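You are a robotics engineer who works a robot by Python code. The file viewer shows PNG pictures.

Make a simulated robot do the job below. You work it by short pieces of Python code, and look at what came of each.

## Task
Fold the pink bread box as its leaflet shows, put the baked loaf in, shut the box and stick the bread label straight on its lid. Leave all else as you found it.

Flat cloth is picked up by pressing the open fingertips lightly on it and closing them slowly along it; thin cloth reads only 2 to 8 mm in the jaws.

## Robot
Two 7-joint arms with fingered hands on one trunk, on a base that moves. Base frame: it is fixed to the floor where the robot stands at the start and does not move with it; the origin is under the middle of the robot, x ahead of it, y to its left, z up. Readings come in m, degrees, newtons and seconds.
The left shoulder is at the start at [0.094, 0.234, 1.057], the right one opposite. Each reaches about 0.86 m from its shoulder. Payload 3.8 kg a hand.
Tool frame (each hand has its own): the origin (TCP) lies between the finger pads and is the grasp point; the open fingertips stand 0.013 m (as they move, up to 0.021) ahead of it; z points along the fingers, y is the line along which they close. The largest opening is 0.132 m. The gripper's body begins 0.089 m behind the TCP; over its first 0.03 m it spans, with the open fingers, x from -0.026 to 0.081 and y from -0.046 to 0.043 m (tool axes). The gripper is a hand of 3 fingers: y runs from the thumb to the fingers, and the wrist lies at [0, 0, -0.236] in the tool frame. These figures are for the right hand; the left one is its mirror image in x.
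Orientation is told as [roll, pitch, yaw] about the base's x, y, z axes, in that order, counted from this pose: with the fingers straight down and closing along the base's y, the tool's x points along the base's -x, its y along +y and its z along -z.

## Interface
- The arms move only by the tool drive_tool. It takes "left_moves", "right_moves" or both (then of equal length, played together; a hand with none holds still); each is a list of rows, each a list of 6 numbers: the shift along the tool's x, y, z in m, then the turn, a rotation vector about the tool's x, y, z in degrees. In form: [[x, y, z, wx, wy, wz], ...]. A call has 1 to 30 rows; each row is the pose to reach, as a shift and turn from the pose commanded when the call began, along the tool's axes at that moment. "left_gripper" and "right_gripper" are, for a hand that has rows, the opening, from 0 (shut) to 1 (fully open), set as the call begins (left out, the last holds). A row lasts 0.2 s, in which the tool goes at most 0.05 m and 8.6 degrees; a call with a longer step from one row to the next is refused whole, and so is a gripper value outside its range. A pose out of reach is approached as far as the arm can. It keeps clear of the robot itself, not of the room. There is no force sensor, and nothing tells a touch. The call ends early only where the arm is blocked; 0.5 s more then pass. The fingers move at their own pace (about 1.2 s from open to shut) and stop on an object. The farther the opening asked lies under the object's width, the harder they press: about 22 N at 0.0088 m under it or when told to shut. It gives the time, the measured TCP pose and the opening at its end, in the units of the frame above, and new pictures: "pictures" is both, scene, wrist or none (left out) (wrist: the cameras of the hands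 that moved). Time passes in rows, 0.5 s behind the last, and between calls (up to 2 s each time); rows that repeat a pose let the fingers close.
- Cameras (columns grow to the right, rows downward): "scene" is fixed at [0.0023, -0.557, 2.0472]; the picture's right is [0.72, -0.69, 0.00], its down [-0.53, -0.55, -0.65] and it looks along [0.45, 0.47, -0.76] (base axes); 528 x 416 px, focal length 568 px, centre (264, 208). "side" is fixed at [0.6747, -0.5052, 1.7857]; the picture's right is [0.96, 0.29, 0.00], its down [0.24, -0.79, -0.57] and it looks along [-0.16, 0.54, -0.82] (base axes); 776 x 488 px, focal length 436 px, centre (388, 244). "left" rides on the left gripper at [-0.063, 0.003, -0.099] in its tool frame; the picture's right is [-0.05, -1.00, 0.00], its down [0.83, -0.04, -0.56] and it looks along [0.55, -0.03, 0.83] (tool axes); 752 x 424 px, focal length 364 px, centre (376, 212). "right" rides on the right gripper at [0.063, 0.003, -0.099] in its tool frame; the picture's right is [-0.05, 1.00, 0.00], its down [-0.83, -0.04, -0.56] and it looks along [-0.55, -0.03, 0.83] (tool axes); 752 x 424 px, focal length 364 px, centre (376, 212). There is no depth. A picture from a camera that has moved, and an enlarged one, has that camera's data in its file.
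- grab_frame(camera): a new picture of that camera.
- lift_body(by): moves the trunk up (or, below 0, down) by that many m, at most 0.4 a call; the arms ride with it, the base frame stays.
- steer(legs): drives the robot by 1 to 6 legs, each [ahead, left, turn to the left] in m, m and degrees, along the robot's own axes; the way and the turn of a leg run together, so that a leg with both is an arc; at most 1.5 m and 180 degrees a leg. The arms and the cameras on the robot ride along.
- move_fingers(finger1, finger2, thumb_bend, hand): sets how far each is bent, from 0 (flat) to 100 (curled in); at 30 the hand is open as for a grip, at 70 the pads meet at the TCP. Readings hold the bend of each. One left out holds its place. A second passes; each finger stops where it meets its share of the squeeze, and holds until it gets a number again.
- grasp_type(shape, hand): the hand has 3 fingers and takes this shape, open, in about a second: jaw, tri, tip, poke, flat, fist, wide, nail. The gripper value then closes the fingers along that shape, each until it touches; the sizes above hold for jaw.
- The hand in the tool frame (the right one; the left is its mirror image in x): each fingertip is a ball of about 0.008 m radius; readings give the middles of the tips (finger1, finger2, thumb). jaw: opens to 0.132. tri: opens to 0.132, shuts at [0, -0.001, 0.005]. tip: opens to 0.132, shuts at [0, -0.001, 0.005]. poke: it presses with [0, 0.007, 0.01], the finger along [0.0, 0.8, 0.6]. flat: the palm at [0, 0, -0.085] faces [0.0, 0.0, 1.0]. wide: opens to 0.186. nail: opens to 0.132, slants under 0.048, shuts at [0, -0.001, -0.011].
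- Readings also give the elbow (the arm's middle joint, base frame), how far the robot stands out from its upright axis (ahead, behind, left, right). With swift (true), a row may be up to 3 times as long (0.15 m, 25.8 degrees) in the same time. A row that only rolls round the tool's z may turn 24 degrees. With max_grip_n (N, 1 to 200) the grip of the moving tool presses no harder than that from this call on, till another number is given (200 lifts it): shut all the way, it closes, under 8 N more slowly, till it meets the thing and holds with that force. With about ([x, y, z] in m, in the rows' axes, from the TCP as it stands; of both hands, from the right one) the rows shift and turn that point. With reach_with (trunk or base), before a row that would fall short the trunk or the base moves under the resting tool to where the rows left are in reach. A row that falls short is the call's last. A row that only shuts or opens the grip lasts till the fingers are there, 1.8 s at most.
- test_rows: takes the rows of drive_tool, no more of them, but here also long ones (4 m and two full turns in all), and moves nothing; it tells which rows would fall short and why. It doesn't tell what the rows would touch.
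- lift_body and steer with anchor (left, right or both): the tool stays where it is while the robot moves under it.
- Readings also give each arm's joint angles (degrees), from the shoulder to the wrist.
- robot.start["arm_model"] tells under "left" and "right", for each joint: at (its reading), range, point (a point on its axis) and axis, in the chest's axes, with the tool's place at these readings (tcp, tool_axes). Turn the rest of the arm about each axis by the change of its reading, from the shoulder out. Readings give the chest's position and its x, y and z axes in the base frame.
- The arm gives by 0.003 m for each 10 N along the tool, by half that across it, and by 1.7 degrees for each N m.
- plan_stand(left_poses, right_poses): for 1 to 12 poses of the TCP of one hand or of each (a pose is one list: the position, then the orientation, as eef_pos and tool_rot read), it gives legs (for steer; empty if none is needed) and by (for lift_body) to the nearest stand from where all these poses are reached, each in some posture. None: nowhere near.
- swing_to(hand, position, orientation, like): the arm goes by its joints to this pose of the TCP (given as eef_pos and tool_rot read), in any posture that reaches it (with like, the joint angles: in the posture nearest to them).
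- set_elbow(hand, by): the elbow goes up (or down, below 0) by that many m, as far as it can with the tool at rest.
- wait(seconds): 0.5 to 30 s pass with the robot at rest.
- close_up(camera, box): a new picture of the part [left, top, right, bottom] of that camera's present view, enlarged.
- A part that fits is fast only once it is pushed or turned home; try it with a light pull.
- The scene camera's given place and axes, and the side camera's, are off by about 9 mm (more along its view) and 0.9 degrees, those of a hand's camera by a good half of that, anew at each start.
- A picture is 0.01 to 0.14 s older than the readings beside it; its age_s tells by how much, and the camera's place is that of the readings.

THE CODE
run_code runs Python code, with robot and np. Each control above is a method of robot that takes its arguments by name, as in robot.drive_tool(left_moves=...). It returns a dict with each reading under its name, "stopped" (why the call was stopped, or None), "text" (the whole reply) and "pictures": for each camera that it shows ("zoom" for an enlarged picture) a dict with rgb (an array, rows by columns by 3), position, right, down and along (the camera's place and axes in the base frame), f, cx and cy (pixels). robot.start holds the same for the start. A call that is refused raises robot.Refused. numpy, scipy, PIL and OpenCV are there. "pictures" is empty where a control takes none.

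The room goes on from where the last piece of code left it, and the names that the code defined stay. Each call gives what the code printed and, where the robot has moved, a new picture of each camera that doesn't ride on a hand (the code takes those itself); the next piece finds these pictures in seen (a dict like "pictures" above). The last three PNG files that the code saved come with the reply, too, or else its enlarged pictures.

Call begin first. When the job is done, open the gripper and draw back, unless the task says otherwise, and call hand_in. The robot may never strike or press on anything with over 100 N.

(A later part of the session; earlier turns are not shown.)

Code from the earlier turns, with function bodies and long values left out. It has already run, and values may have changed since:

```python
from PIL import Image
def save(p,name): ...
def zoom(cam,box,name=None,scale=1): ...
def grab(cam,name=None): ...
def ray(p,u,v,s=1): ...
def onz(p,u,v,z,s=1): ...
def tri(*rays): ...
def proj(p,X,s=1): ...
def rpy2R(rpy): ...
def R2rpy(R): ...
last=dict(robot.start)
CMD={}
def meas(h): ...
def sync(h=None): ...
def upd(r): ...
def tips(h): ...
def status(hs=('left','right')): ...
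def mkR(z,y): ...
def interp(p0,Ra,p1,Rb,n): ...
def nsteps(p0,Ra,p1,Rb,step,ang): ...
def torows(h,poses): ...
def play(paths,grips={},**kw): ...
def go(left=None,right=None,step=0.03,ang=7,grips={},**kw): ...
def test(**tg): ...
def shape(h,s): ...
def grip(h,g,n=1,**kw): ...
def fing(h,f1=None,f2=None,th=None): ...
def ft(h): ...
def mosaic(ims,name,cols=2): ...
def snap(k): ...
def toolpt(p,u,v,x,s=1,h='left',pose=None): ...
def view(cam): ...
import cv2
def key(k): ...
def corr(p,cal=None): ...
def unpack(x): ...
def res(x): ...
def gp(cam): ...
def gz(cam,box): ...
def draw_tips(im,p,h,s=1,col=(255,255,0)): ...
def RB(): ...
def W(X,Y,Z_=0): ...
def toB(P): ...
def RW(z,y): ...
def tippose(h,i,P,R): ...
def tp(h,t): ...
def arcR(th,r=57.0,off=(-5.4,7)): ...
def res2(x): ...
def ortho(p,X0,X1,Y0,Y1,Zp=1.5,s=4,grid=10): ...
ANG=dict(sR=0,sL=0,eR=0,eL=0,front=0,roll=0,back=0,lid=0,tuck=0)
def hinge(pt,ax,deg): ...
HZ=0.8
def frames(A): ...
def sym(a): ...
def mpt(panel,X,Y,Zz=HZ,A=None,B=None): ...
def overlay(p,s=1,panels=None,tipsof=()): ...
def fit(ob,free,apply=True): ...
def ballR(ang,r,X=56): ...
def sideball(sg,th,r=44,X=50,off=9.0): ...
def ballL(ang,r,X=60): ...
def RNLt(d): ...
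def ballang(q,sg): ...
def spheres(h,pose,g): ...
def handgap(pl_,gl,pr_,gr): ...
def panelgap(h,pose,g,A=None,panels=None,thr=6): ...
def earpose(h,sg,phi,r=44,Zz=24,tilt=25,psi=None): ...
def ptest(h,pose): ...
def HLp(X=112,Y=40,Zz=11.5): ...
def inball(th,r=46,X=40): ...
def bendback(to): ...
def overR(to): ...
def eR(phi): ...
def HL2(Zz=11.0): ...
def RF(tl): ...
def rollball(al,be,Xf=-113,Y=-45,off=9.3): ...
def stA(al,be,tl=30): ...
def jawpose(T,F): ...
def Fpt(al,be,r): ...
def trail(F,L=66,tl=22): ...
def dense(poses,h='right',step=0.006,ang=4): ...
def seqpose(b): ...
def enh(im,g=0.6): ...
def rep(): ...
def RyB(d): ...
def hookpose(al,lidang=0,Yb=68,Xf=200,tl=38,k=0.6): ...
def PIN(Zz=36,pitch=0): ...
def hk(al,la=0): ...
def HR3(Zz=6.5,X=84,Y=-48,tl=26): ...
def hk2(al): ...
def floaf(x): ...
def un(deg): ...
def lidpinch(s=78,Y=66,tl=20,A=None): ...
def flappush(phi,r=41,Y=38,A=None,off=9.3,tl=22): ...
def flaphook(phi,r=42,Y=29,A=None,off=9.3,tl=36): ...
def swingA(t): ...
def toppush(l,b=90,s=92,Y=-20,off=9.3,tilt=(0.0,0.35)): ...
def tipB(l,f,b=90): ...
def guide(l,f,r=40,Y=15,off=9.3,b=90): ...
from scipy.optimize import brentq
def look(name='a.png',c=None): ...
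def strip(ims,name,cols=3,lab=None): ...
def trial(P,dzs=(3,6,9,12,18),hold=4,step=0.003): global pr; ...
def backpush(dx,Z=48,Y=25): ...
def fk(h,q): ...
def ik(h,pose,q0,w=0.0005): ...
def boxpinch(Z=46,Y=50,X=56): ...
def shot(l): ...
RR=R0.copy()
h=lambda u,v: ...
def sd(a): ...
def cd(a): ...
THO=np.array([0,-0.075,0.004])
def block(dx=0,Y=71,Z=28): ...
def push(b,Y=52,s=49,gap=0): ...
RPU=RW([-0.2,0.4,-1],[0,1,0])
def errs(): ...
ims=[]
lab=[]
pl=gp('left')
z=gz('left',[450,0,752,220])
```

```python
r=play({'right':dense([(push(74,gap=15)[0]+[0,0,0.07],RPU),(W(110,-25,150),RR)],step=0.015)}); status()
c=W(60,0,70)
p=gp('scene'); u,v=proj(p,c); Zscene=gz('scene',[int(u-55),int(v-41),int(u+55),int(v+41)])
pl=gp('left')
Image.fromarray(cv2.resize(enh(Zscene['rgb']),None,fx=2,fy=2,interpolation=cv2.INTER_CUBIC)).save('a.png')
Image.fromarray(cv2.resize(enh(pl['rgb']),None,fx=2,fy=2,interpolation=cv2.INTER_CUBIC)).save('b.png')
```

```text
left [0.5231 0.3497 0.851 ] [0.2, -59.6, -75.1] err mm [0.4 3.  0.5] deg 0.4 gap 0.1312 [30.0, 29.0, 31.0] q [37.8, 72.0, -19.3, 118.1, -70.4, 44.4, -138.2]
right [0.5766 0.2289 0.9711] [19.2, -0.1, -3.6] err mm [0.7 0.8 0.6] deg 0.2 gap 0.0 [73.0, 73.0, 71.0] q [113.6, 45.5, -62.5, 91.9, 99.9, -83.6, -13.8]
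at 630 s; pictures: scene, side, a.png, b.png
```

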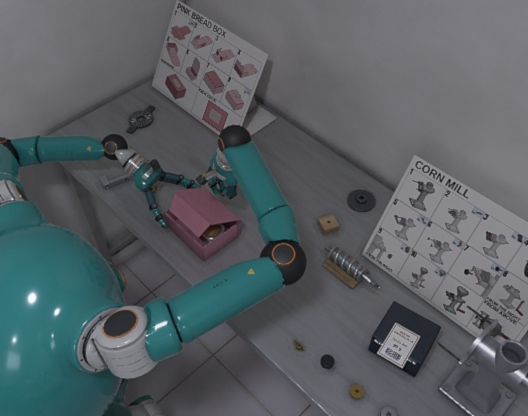

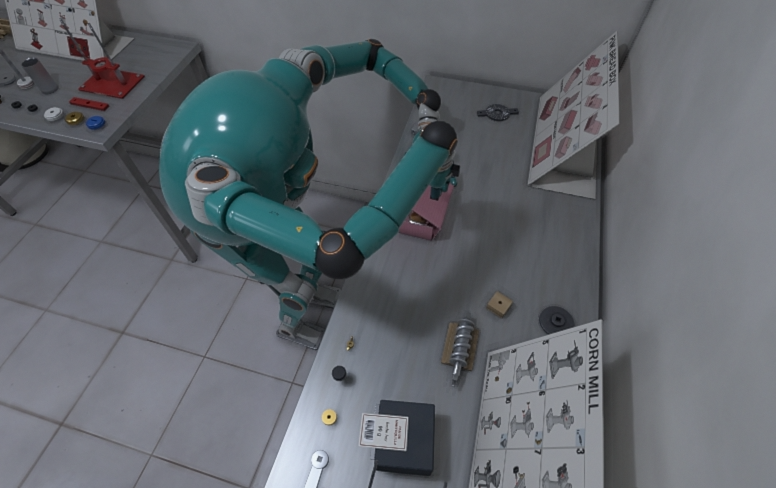

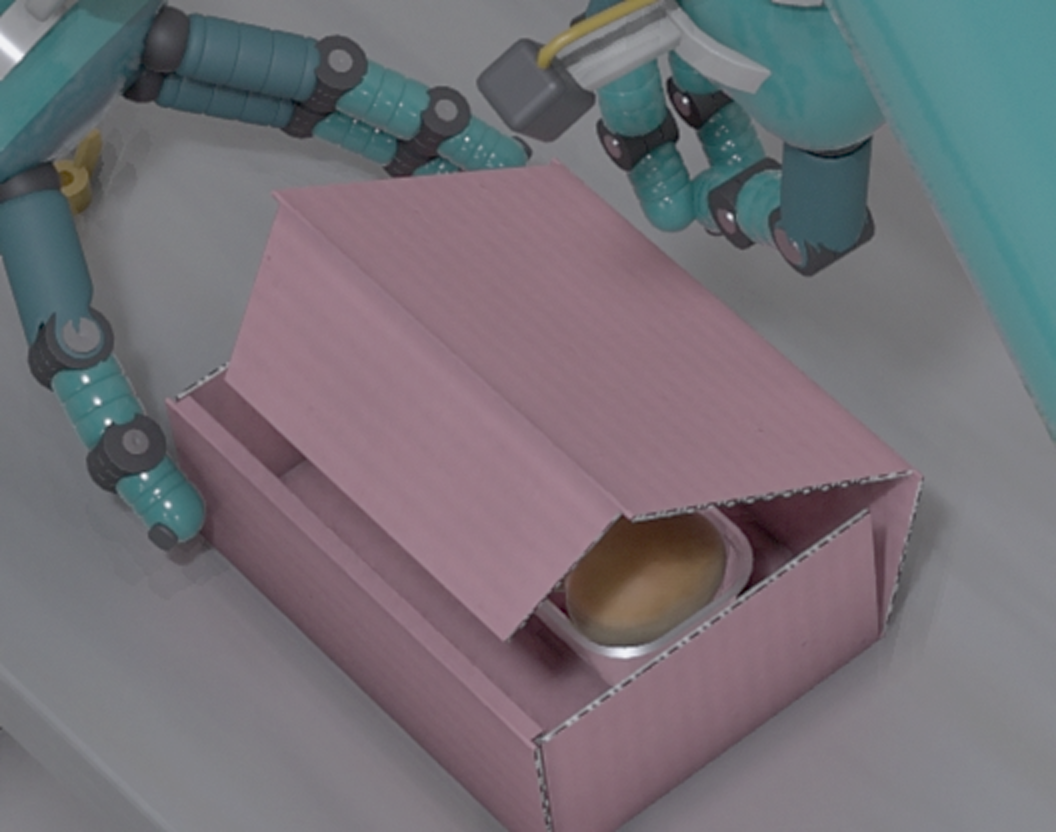

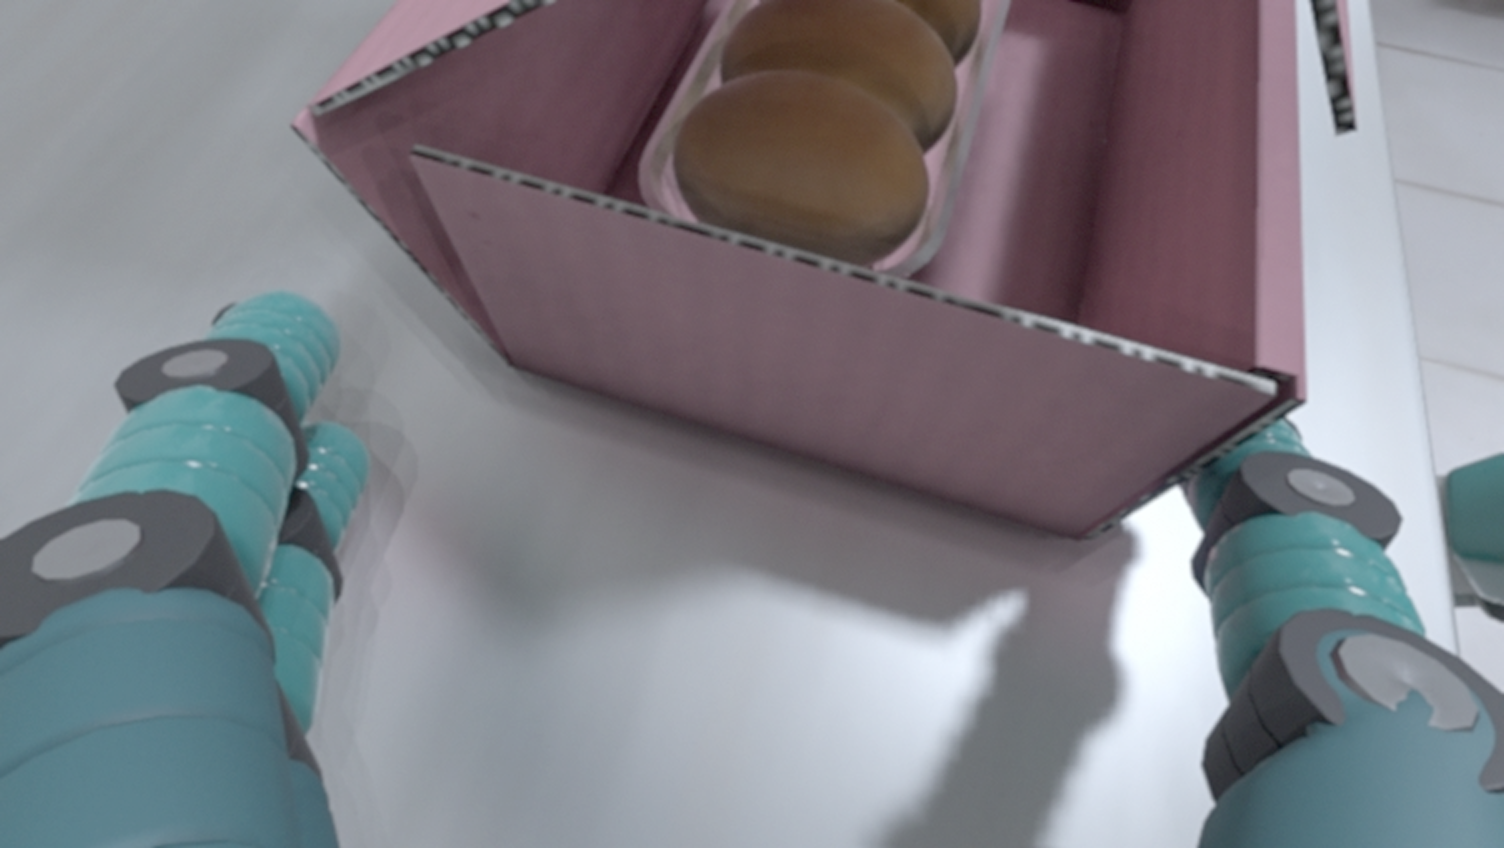

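```python
h=lambda u,v:(u/2,v/2)
ob=[(Zscene,('lid',286,77.5),h(275,193)),(Zscene,('lid',286,-77.5),h(630,518)),(Zscene,('lid',174,-77.5),h(911,473)),(Zscene,('back',174,-81),h(921,477)),(Zscene,('back',174,81),h(553,161)),
(Zscene,('tuck',337,61.3),h(225,379)),(Zscene,('tuck',337,-61.3),h(508,640)),(Zscene,('front',-62.5,82),h(166,403)),(Zscene,('back',114.5,-81),h(885,630)),
(pl,('back',174,81),h(295,125)),(pl,('back',114.5,81),h(513,364)),(pl,('front',-62.5,82),h(1302,400)),(pl,('tuck',337,61.3),h(1346,131))]
fit(ob,['x','y','yaw','back','lid','tuck'])
print(tipB(ANG['lid'],ANG['tuck'],ANG['back']))
RLB=RW([sd(15)*sd(60),-cd(15)*sd(60),-cd(60)],[cd(15),sd(15),0])
def thguide(b,l,f,r,Y=52,off=9.3): return tippose('left',THO,mpt('tuck',286+r,Y,HZ-off,A=dict(ANG,back=b,lid=l,tuck=f)),RLB)
G=[]
for b,l,r in ((74,75,41),(75,77,39),(76,78.5,35),(77,80,31),(78,82,26)):
    f=brentq(lambda f:tipB(l,f,b)[0]-7,60,130); A=dict(ANG,back=b,lid=l,tuck=f); q=thguide(b,l,f,r); G.append((b,l,f,r))
    print(b,l,round(f,1),tipB(l,f,b).round(1),toB(tp('left',THO) if False else q[0]+q[1]@THO).round(1),panelgap('left',q,1.0,A),handgap(q,1,toppush(l,b=b,s=90),0))
```

```text
{'x': 466.4, 'y': 254.9, 'yaw': -0.6, 'back': 72.9, 'lid': 75.0, 'tuck': 81.9} res mm [-0.9 -0.3  0.1 -0.2  0.5 -1.6  0.  -0.7  0.  -1.5  1.1  0.1 -0.5 -0.   1.  -1.9 -0.9  1.   1.4 -0.9  1.3 -0.5  0.6 -0.7  0.4  0.4]
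[ 4.2089 -0.     78.1703]
74 75 87.8 [ 7. -0. 73.] [ 4.7 52.  86.4] {'tuck': (-0.4, 'th0')} (74.2, 'th0', 'f10')
75 77 89.9 [ 7.  -0.  65.9] [ 4.4 52.  80.8] {'tuck': (-0.4, 'th0')} (73.1, 'th0', 'f10')
76 78.5 91.4 [ 7.  -0.  60.2] [ 5.  52.  78.6] {'tuck': (-0.4, 'th0')} (70.7, 'th0', 'f10')
77 80 92.6 [ 7.  -0.  54.7] [ 5.3 52.  76.7] {'tuck': (-0.5, 'th0')} (68.5, 'th0', 'f10')
78 82 93.3 [ 7.  -0.  48.4] [ 5.3 52.  75.1] {'tuck': (-0.5, 'th0')} (65.7, 'th0', 'f11')
at 630 s; pictures: none, as the robot has not moved
```

```python
g0=thguide(*G[0])
dX=W(1,0,0)-W(0,0,0); dY=W(0,1,0)-W(0,0,0); dZ=np.array([0,0,0.001])
LP=[block(14),(block(14)[0]+dZ*55,RLB),(g0[0]-dX*14,RLB),(g0[0]-dX*5,RLB)]
for q in dense(LP,'left',0.01,6): print(panelgap('left',q,1.0,thr=4),end=' ')
def tpush(l,b,s=90,Y=-15,off=9.3): return (toppush(l,b=b,s=s,Y=Y,off=off)[0],toppush(l)[1])
RPp=[tpush(75,73,off=30),tpush(75,73,off=11)]
test(left=LP+[thguide(*g) for g in G],right=RPp+[tpush(75,73)]*2+[tpush(g[1],g[0]) for g in G])
play({'left':dense(LP,'left',0.008,6)}); play({'right':dense(RPp,'right',0.008,6)})
ims=[];lab=[]
for g in G:
    play({'left':dense([thguide(*g)],'left',0.003,6),'right':dense([tpush(g[1],g[0])],'right',0.003,6)})
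    if g in (G[1],G[2],G[4]): ims.append(gp('left')['rgb']); lab.append(g[:2])
ims.append(gp('right')['rgb']); lab.append('r'); status()
strip(ims,'a.png',cols=2,lab=lab)
```

```text
{} {} {} {} {} {} {} {} {} {} {} {'tuck': (-0.9, 'th0')} every row is in reach
left fingertips at the last pose, as now bent (base frame): [[0.619, 0.338, 0.906], [0.617, 0.35, 0.885], [0.472, 0.308, 0.895]]
right fingertips at the last pose, as now bent (base frame): [[0.512, 0.238, 0.919], [0.536, 0.239, 0.919], [0.524, 0.232, 0.918]]
left [0.5441 0.3305 0.8975] [0.2, -59.6, -75.9] err mm [ 0.1  1.6 -0.1] deg 0.4 gap 0.1312 [30.0, 29.0, 31.0] q [47.8, 71.9, -21.6, 116.8, -70.4, 47.7, -131.4]
right [0.5246 0.2354 0.9231] [19.6, 0.0, -0.3] err mm [ 0.9 -0.2  1.1] deg 0.4 gap 0.0 [73.0, 73.0, 71.0] q [108.5, 46.7, -64.9, 104.4, 95.9, -78.1, -8.0]
at 639 s; pictures: scene, side, a.png
```

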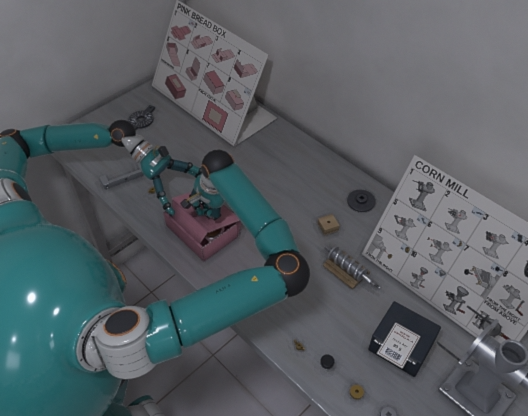

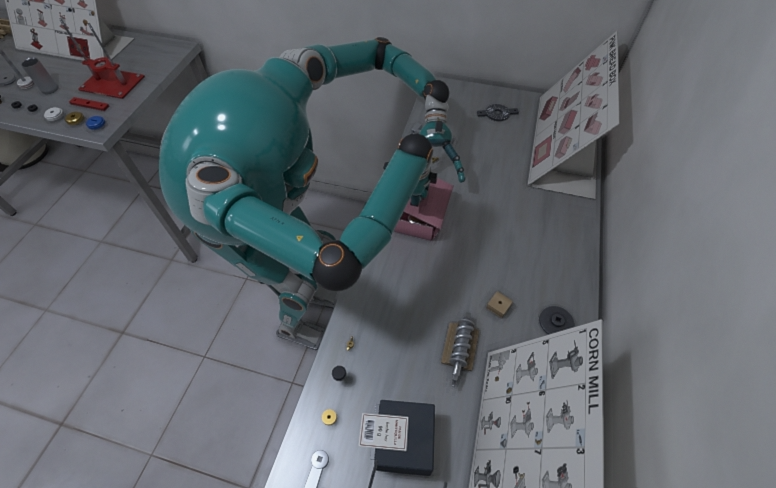

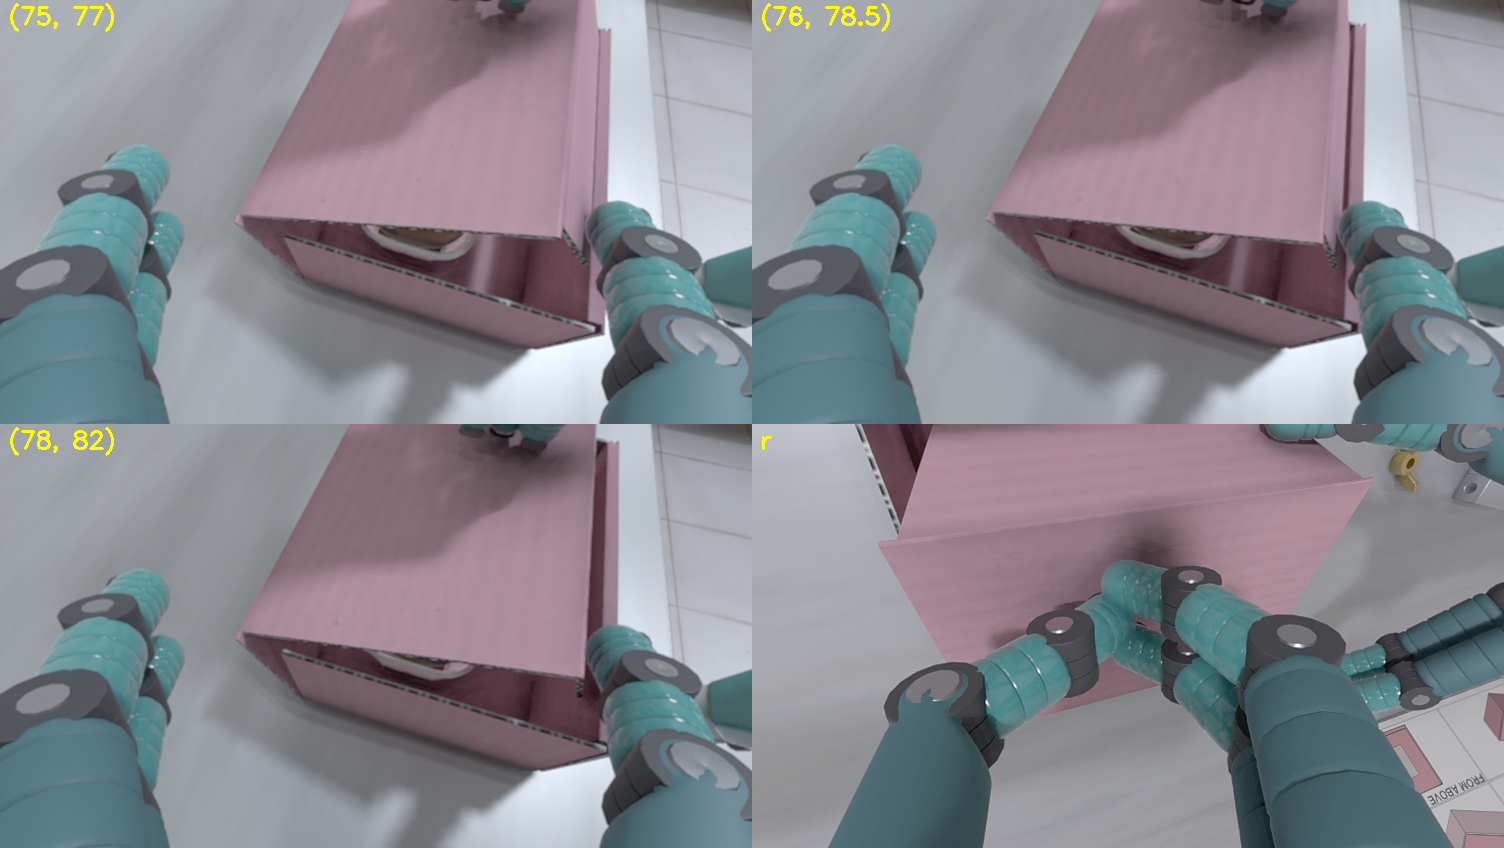

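```python
pL=CMD['left'][0].copy()
go(left=(pL-dX*18+dY*5,None),step=0.005)
play({'right':dense([tpush(84,80),tpush(87,85)],'right',0.003,6)})
ANG.update(back=82,lid=90,tuck=87)
RS=RW([0,-sd(55),-cd(55)],[1,0,0])
def sidepinch(X=57,Y=62,Z=43): return (W(X,Y,Z),RS)
print(panelgap('left',sidepinch(56),0.92,dict(ANG,back=90,lid=90)),handgap(sidepinch(),1,tpush(90,90),0))
go(left=sidepinch(60,125,95),step=0.012)
shape('left','wide'); grip('left',0.82,3)
go(left=sidepinch(60),step=0.008); status()
pl=gp('left'); pr=gp('right'); mosaic([pl['rgb'],overlay(pl),pr['rgb'],overlay(pr)],'b.png')
```

```text
{'front': (-5.0, 'th1'), 'strip': (-2.7, 'th1'), 'roll': (0.7, 'th1'), 'back': (0.8, 'f10'), 'lid': (0.9, 'f11'), 'tuck': (4.6, 'th1'), 'sL': (-2.3, 'th1'), 'eL': (-2.3, 'th1')} (70.7, 'th0', 'f10')
left [0.5266 0.3176 0.8645] [0.2, -54.5, -91.0] err mm [-0.4  1.3  1. ] deg 0.6 gap 0.1538 [21.0, 21.0, 14.0] q [54.6, 65.9, -26.8, 109.2, -67.6, 62.2, -143.9]
right [0.5116 0.2351 0.9053] [19.6, 0.0, -0.4] err mm [ 1.5 -0.7  0. ] deg 0.4 gap 0.0 [73.0, 73.0, 71.0] q [107.0, 46.9, -65.6, 107.8, 93.7, -76.8, -5.3]
at 649 s; pictures: scene, side, b.png
```

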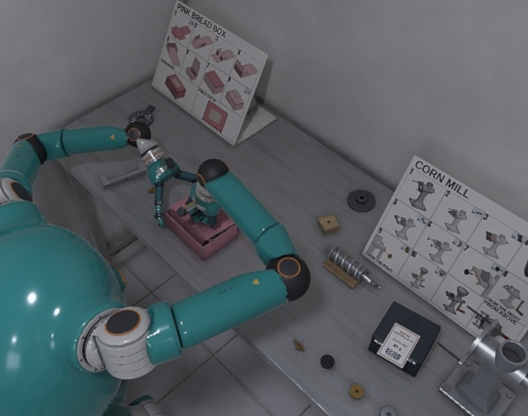

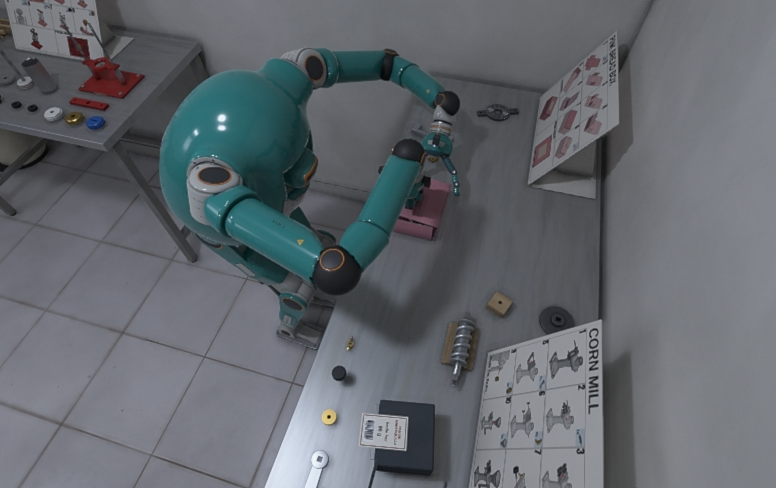

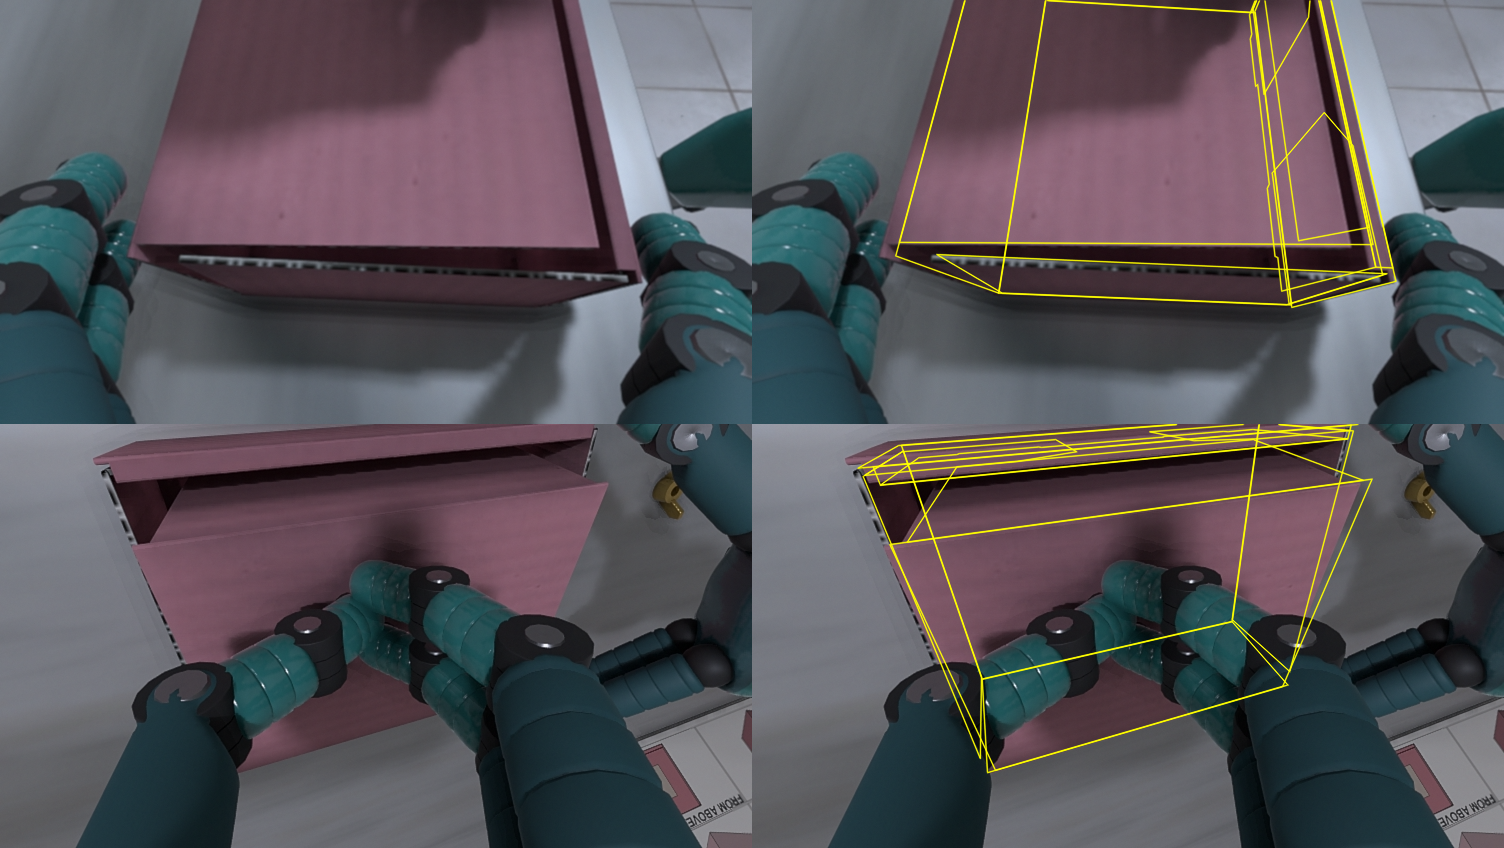

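```python
ims=[];lab=[]
def shotL(l): ims.append(gp('left')['rgb']); lab.append(l)
r=go(left=sidepinch(57.5),step=0.002)
r=grip('left',0.66,3); print(last['left_finger_gap'],last['left_fingertips']); shotL('pinch')
play({'right':dense([tpush(87,89.5)],'right',0.002,6)}); print(errs()); shotL('87')
play({'right':dense([tpush(89,90)],'right',0.001,6)}); print(errs()); shotL('89')
play({'right':dense([tpush(90.7,90)],'right',0.001,6)+[tpush(90.7,90)]*3}); print(errs()); shotL('90.7')
strip(ims,'a.png',cols=2,lab=lab); pr=gp('right'); save(pr,'b.png')
```

```text
0.1247 [[-0.0123, 0.069, 0.006], [0.0114, 0.069, 0.006], [0.0008, -0.0686, 0.0058]]
([array([ 0.8,  1.6, -1. ]), array([1.3, 0.8, 0.1])], [0.0008, -0.0686, 0.0058], [0.0126, 0.0021, 0.0042])
([array([ 0.9,  1.6, -1.2]), array([0.1, 0.3, 0.9])], [0.0001, -0.0707, 0.005], [0.0126, 0.0021, 0.0042])
([array([ 0.7,  0.3, -0.3]), array([1.3, 0.3, 0.8])], [-0.0006, -0.0711, 0.0055], [0.0126, 0.0021, 0.0042])
at 655 s; pictures: scene, side, a.png, b.png
```

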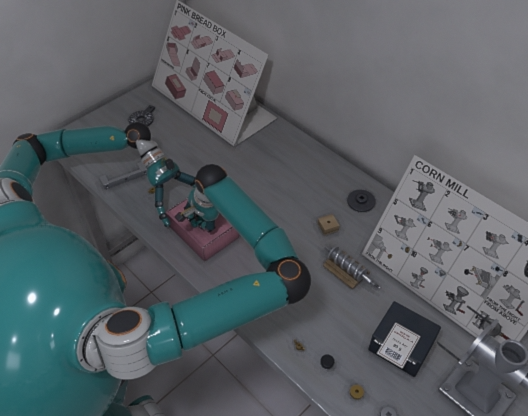

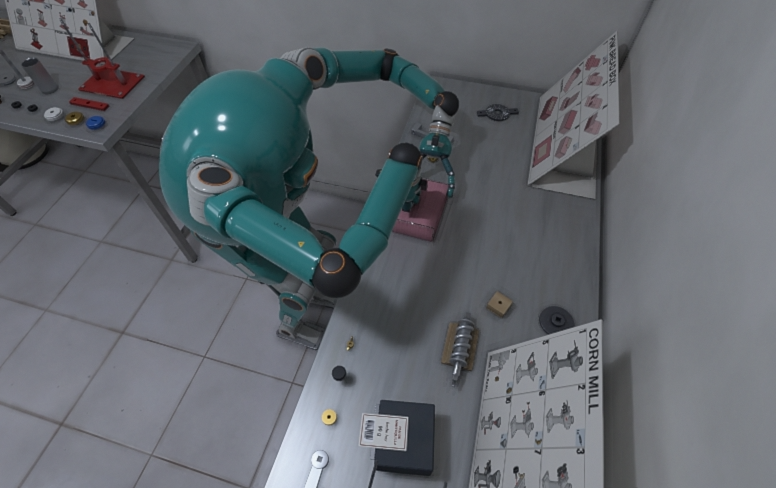

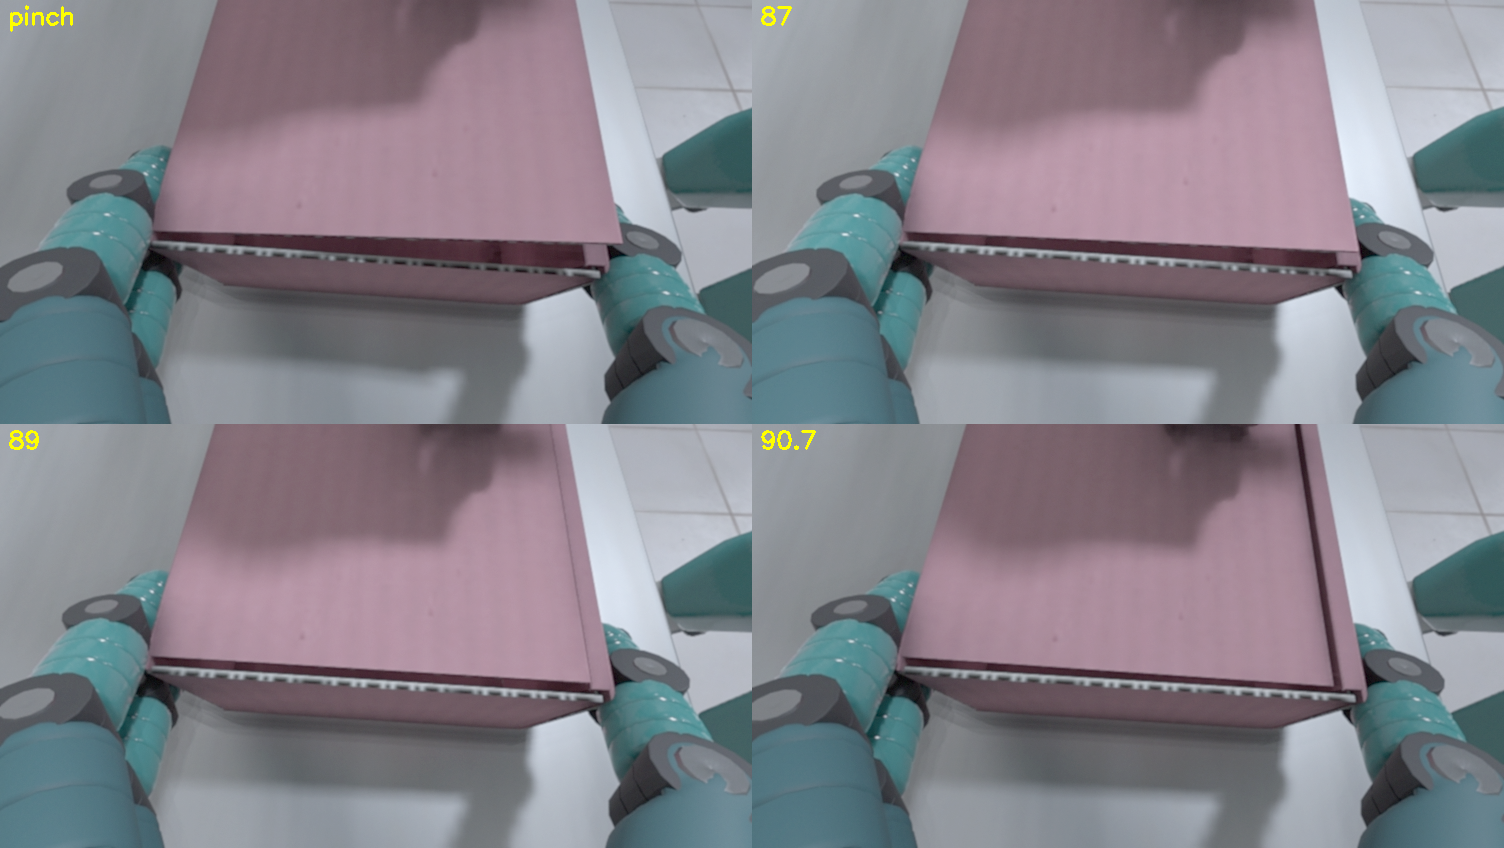

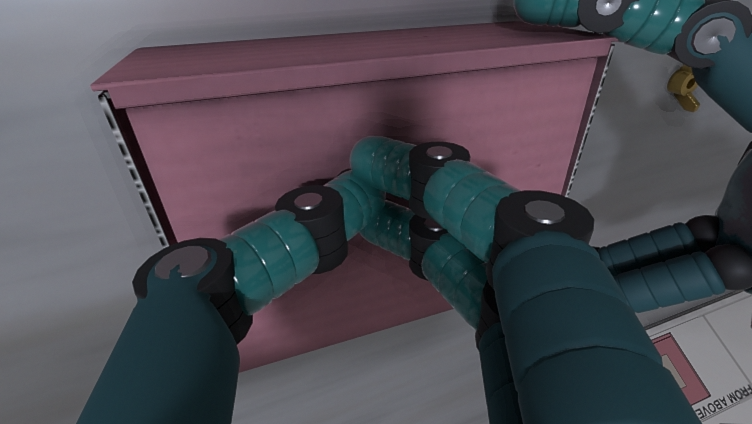

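```python
ims=[];lab=[]
r=grip('left',0.80,3); shotL('open')
q=CMD['right']
for dz in (4,8,12,16,22):
    go(right=(q[0]+[0,0,dz/1000],None),step=0.002); shotL(dz)
strip(ims,'a.png',cols=2,lab=lab); pr=gp('right'); save(pr,'b.png')
```

```text
at 661 s; pictures: scene, side, a.png, b.png
```

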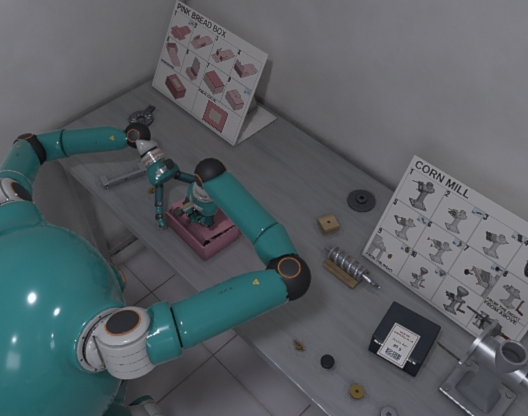

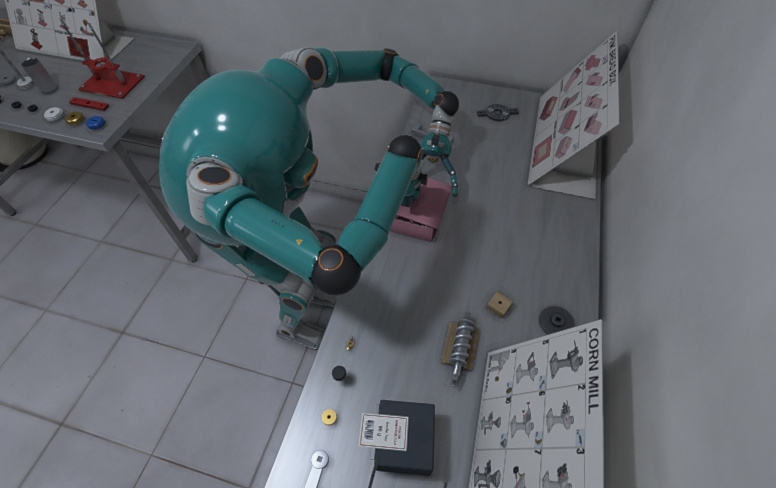

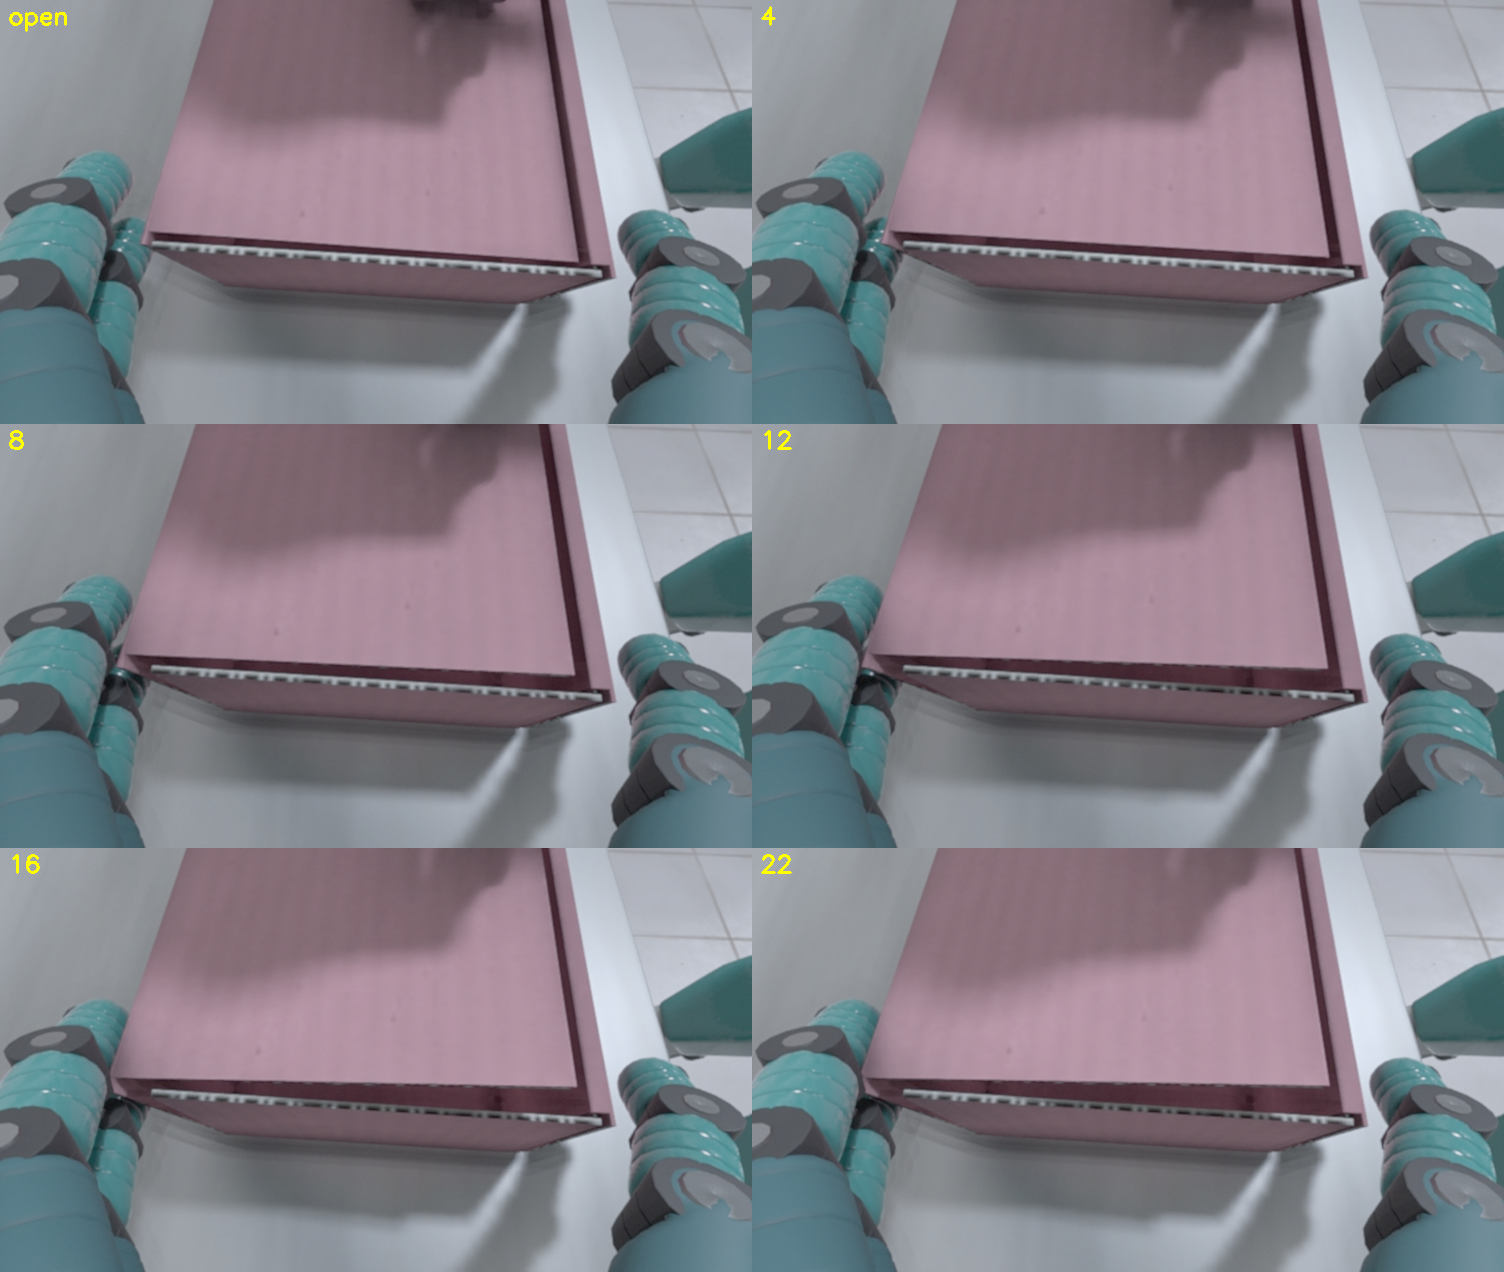

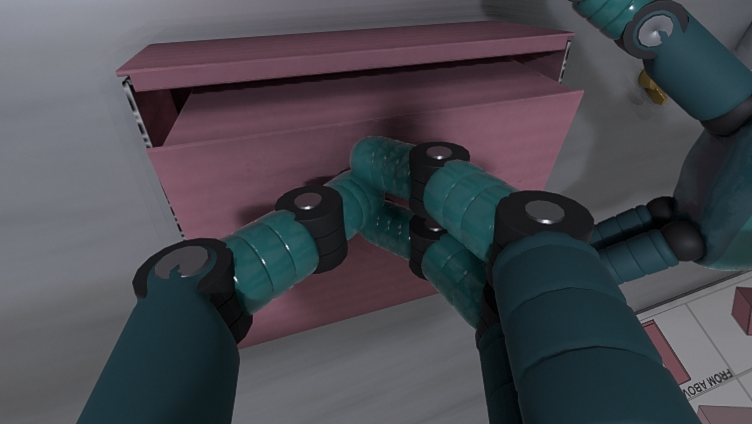

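```python
pl=gp('left')
ob=[(pl,('lid',286,77.5),(577,239)),(pl,('lid',174,77.5),(120,230)),(pl,('back',174,81),(111,241)),(pl,('back',114.5,81),(224,285)),(pl,('front',-62.5,82),(615,278)),(pl,('front',-4,82),(526,303)),
(pr,('lid',286,-77.5),(147,149)),(pr,('lid',286,77.5),(584,91)),(pr,('front',-62.5,-82),(116,74)),(pr,('front',-62.5,82),(575,34))]
fit(ob,['x','y','yaw','back','lid'])
from scipy.optimize import fsolve
def geo(b,l,Xw=2.1):
    hx,hz=114.5+59.5*cd(b),0.8+59.5*sd(b); t=180-b-l; ex,ez=hx-112*cd(t),hz+112*sd(t)
    inc=np.degrees(np.arcsin((ex-Xw)/51)); return hx,hz,ex,ez,inc,90-inc+t,ez-51*cd(inc)
def need(t,br,lr,fr,yl=21,Xw=2.1):
    def F(x):
        b,N,P=x; l=180-t-b; hx,hz,ex,ez,inc,f,tz=geo(b,l,Xw)
        m=lambda cx,cz:(N*(cz-tz)+P*(cx-Xw))/100
        return [m(ex,ez)-(f-fr),m(hx,hz)-min(l-lr,yl),m(114.5,0.8)-(b-br)]
    b,N,P=fsolve(F,[84,10,10]); return round(b,1),round(P/N,2)
for br,lr,fr in ((73.5,71,82),(73.5,75,82),(73.5,77,82),(73.5,75,78),(73.5,75,75),(73.5,78,75),(73.5,75,72),(73.5,78,72),(73.5,78,68)):
    print((br,lr,fr),[(t,)+need(t,br,lr,fr) for t in (-4,0,4,8,12,20)])
mosaic([overlay(pl),overlay(pr)],'a.png')
```

```text
{'x': 468.5, 'y': 253.0, 'yaw': -1.6, 'back': 80.4, 'lid': 91.6} res mm [ 0.4 -0.6 -1.1 -0.3  0.1  0.2  2.3 -0.3 -0.1 -0.6 -1.7  0.3  0.4 -0.1  0.1 -0.6  0.8 -0.   0.1  0.1]
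(73.5, 71, 82) [(-4, np.float64(90.3), np.float64(2.13)), (0, np.float64(88.2), np.float64(1.38)), (4, np.float64(85.7), np.float64(1.13)), (8, np.float64(83.5), np.float64(0.99)), (12, np.float64(81.5), np.float64(0.92)), (20, np.float64(78.2), np.float64(0.91))]
(73.5, 75, 82) [(-4, np.float64(89.7), np.float64(2.73)), (0, np.float64(87.0), np.float64(1.78)), (4, np.float64(84.5), np.float64(1.34)), (8, np.float64(82.3), np.float64(1.11)), (12, np.float64(80.3), np.float64(0.99)), (20, np.float64(77.0), np.float64(0.92))]
(73.5, 77, 82) [(-4, np.float64(89.1), np.float64(3.68)), (0, np.float64(86.4), np.float64(2.14)), (4, np.float64(83.9), np.float64(1.51)), (8, np.float64(81.7), np.float64(1.2)), (12, np.float64(79.7), np.float64(1.04)), (20, np.float64(76.4), np.float64(0.93))]
(73.5, 75, 78) [(-4, np.float64(88.3), np.float64(1.37)), (0, np.float64(85.6), np.float64(1.01)), (4, np.float64(83.1), np.float64(0.82)), (8, np.float64(80.9), np.float64(0.71)), (12, np.float64(78.9), np.float64(0.65)), (20, np.float64(75.6), np.float64(0.62))]
(73.5, 75, 75) [(-4, np.float64(86.9), np.float64(0.99)), (0, np.float64(84.5), np.float64(0.74)), (4, np.float64(82.1), np.float64(0.62)), (8, np.float64(79.9), np.float64(0.56)), (12, np.float64(77.8), np.float64(0.52)), (20, np.float64(74.6), np.float64(0.51))]
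(73.5, 78, 75) [(-4, np.float64(86.3), np.float64(1.07)), (0, np.float64(83.7), np.float64(0.79)), (4, np.float64(81.2), np.float64(0.63)), (8, np.float64(79.0), np.float64(0.55)), (12, np.float64(77.0), np.float64(0.5)), (20, np.float64(73.7), np.float64(0.46))]
(73.5, 75, 72) [(-4, np.float64(85.4), np.float64(0.74)), (0, np.float64(83.3), np.float64(0.57)), (4, np.float64(81.0), np.float64(0.49)), (8, np.float64(78.8), np.float64(0.45)), (12, np.float64(76.8), np.float64(0.44)), (20, np.float64(73.5), np.float64(0.45))]
(73.5, 78, 72) [(-4, np.float64(85.3), np.float64(0.75)), (0, np.float64(82.6), np.float64(0.58)), (4, np.float64(80.1), np.float64(0.48)), (8, np.float64(77.9), np.float64(0.43)), (12, np.float64(75.9), np.float64(0.41)), (20, np.float64(72.6), np.float64(0.4))]
(73.5, 78, 68) [(-4, np.float64(83.4), np.float64(0.51)), (0, np.float64(81.2), np.float64(0.41)), (4, np.float64(78.8), np.float64(0.36)), (8, np.float64(76.5), np.float64(0.34)), (12, np.float64(74.5), np.float64(0.33)), (20, np.float64(71.2), np.float64(0.36))]
at 661 s; pictures: a.png
```

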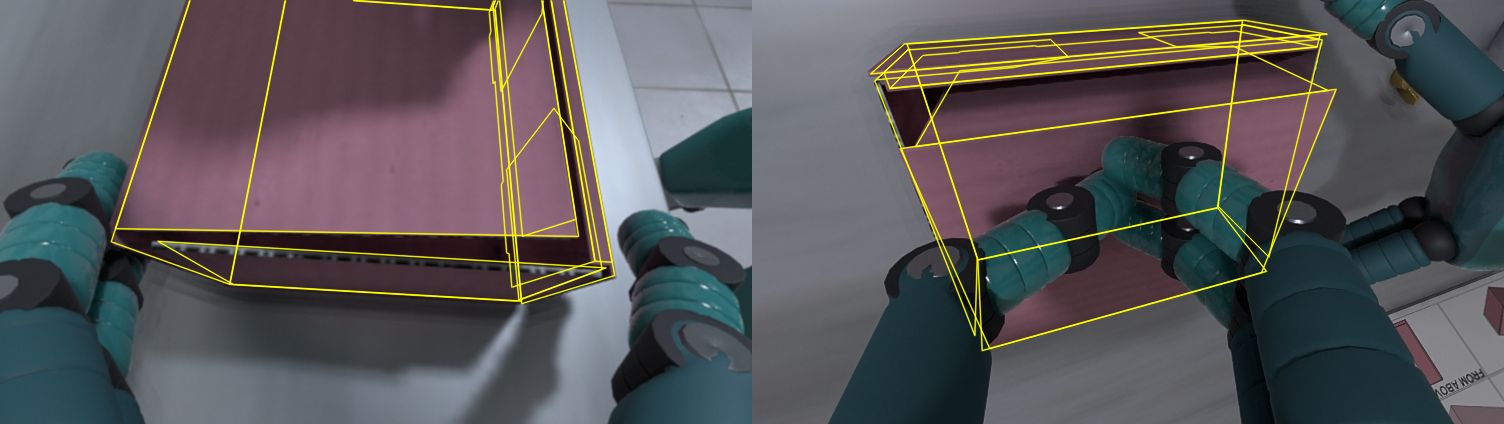

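```python
ims=[];lab=[]
shotL('now')
r=grip('left',0.95,3); shotL('left wide')
P=[tpush(88,80,off=14),tpush(80,77,off=12),tpush(75,73,off=14),tpush(75,73,off=30)]
for q in P:
    play({'right':dense([q],step=0.004)}); shotL('up')
strip(ims,'a.png',cols=2,lab=lab); status()
```

```text
left [0.5252 0.3166 0.8634] [0.3, -54.6, -91.0] err mm [ 0.7  0.3 -0.1] deg 0.5 gap 0.1755 [10.0, 9.0, 0.0] q [54.3, 66.1, -26.7, 109.9, -67.8, 61.8, -143.6]
right [0.5512 0.232  0.9554] [19.4, 0.1, -1.5] err mm [-0.2 -0.1  1.1] deg 0.2 gap 0.0 [73.0, 73.0, 71.0] q [111.9, 46.3, -63.1, 97.6, 99.3, -81.6, -11.9]
at 667 s; pictures: scene, side, a.png
```

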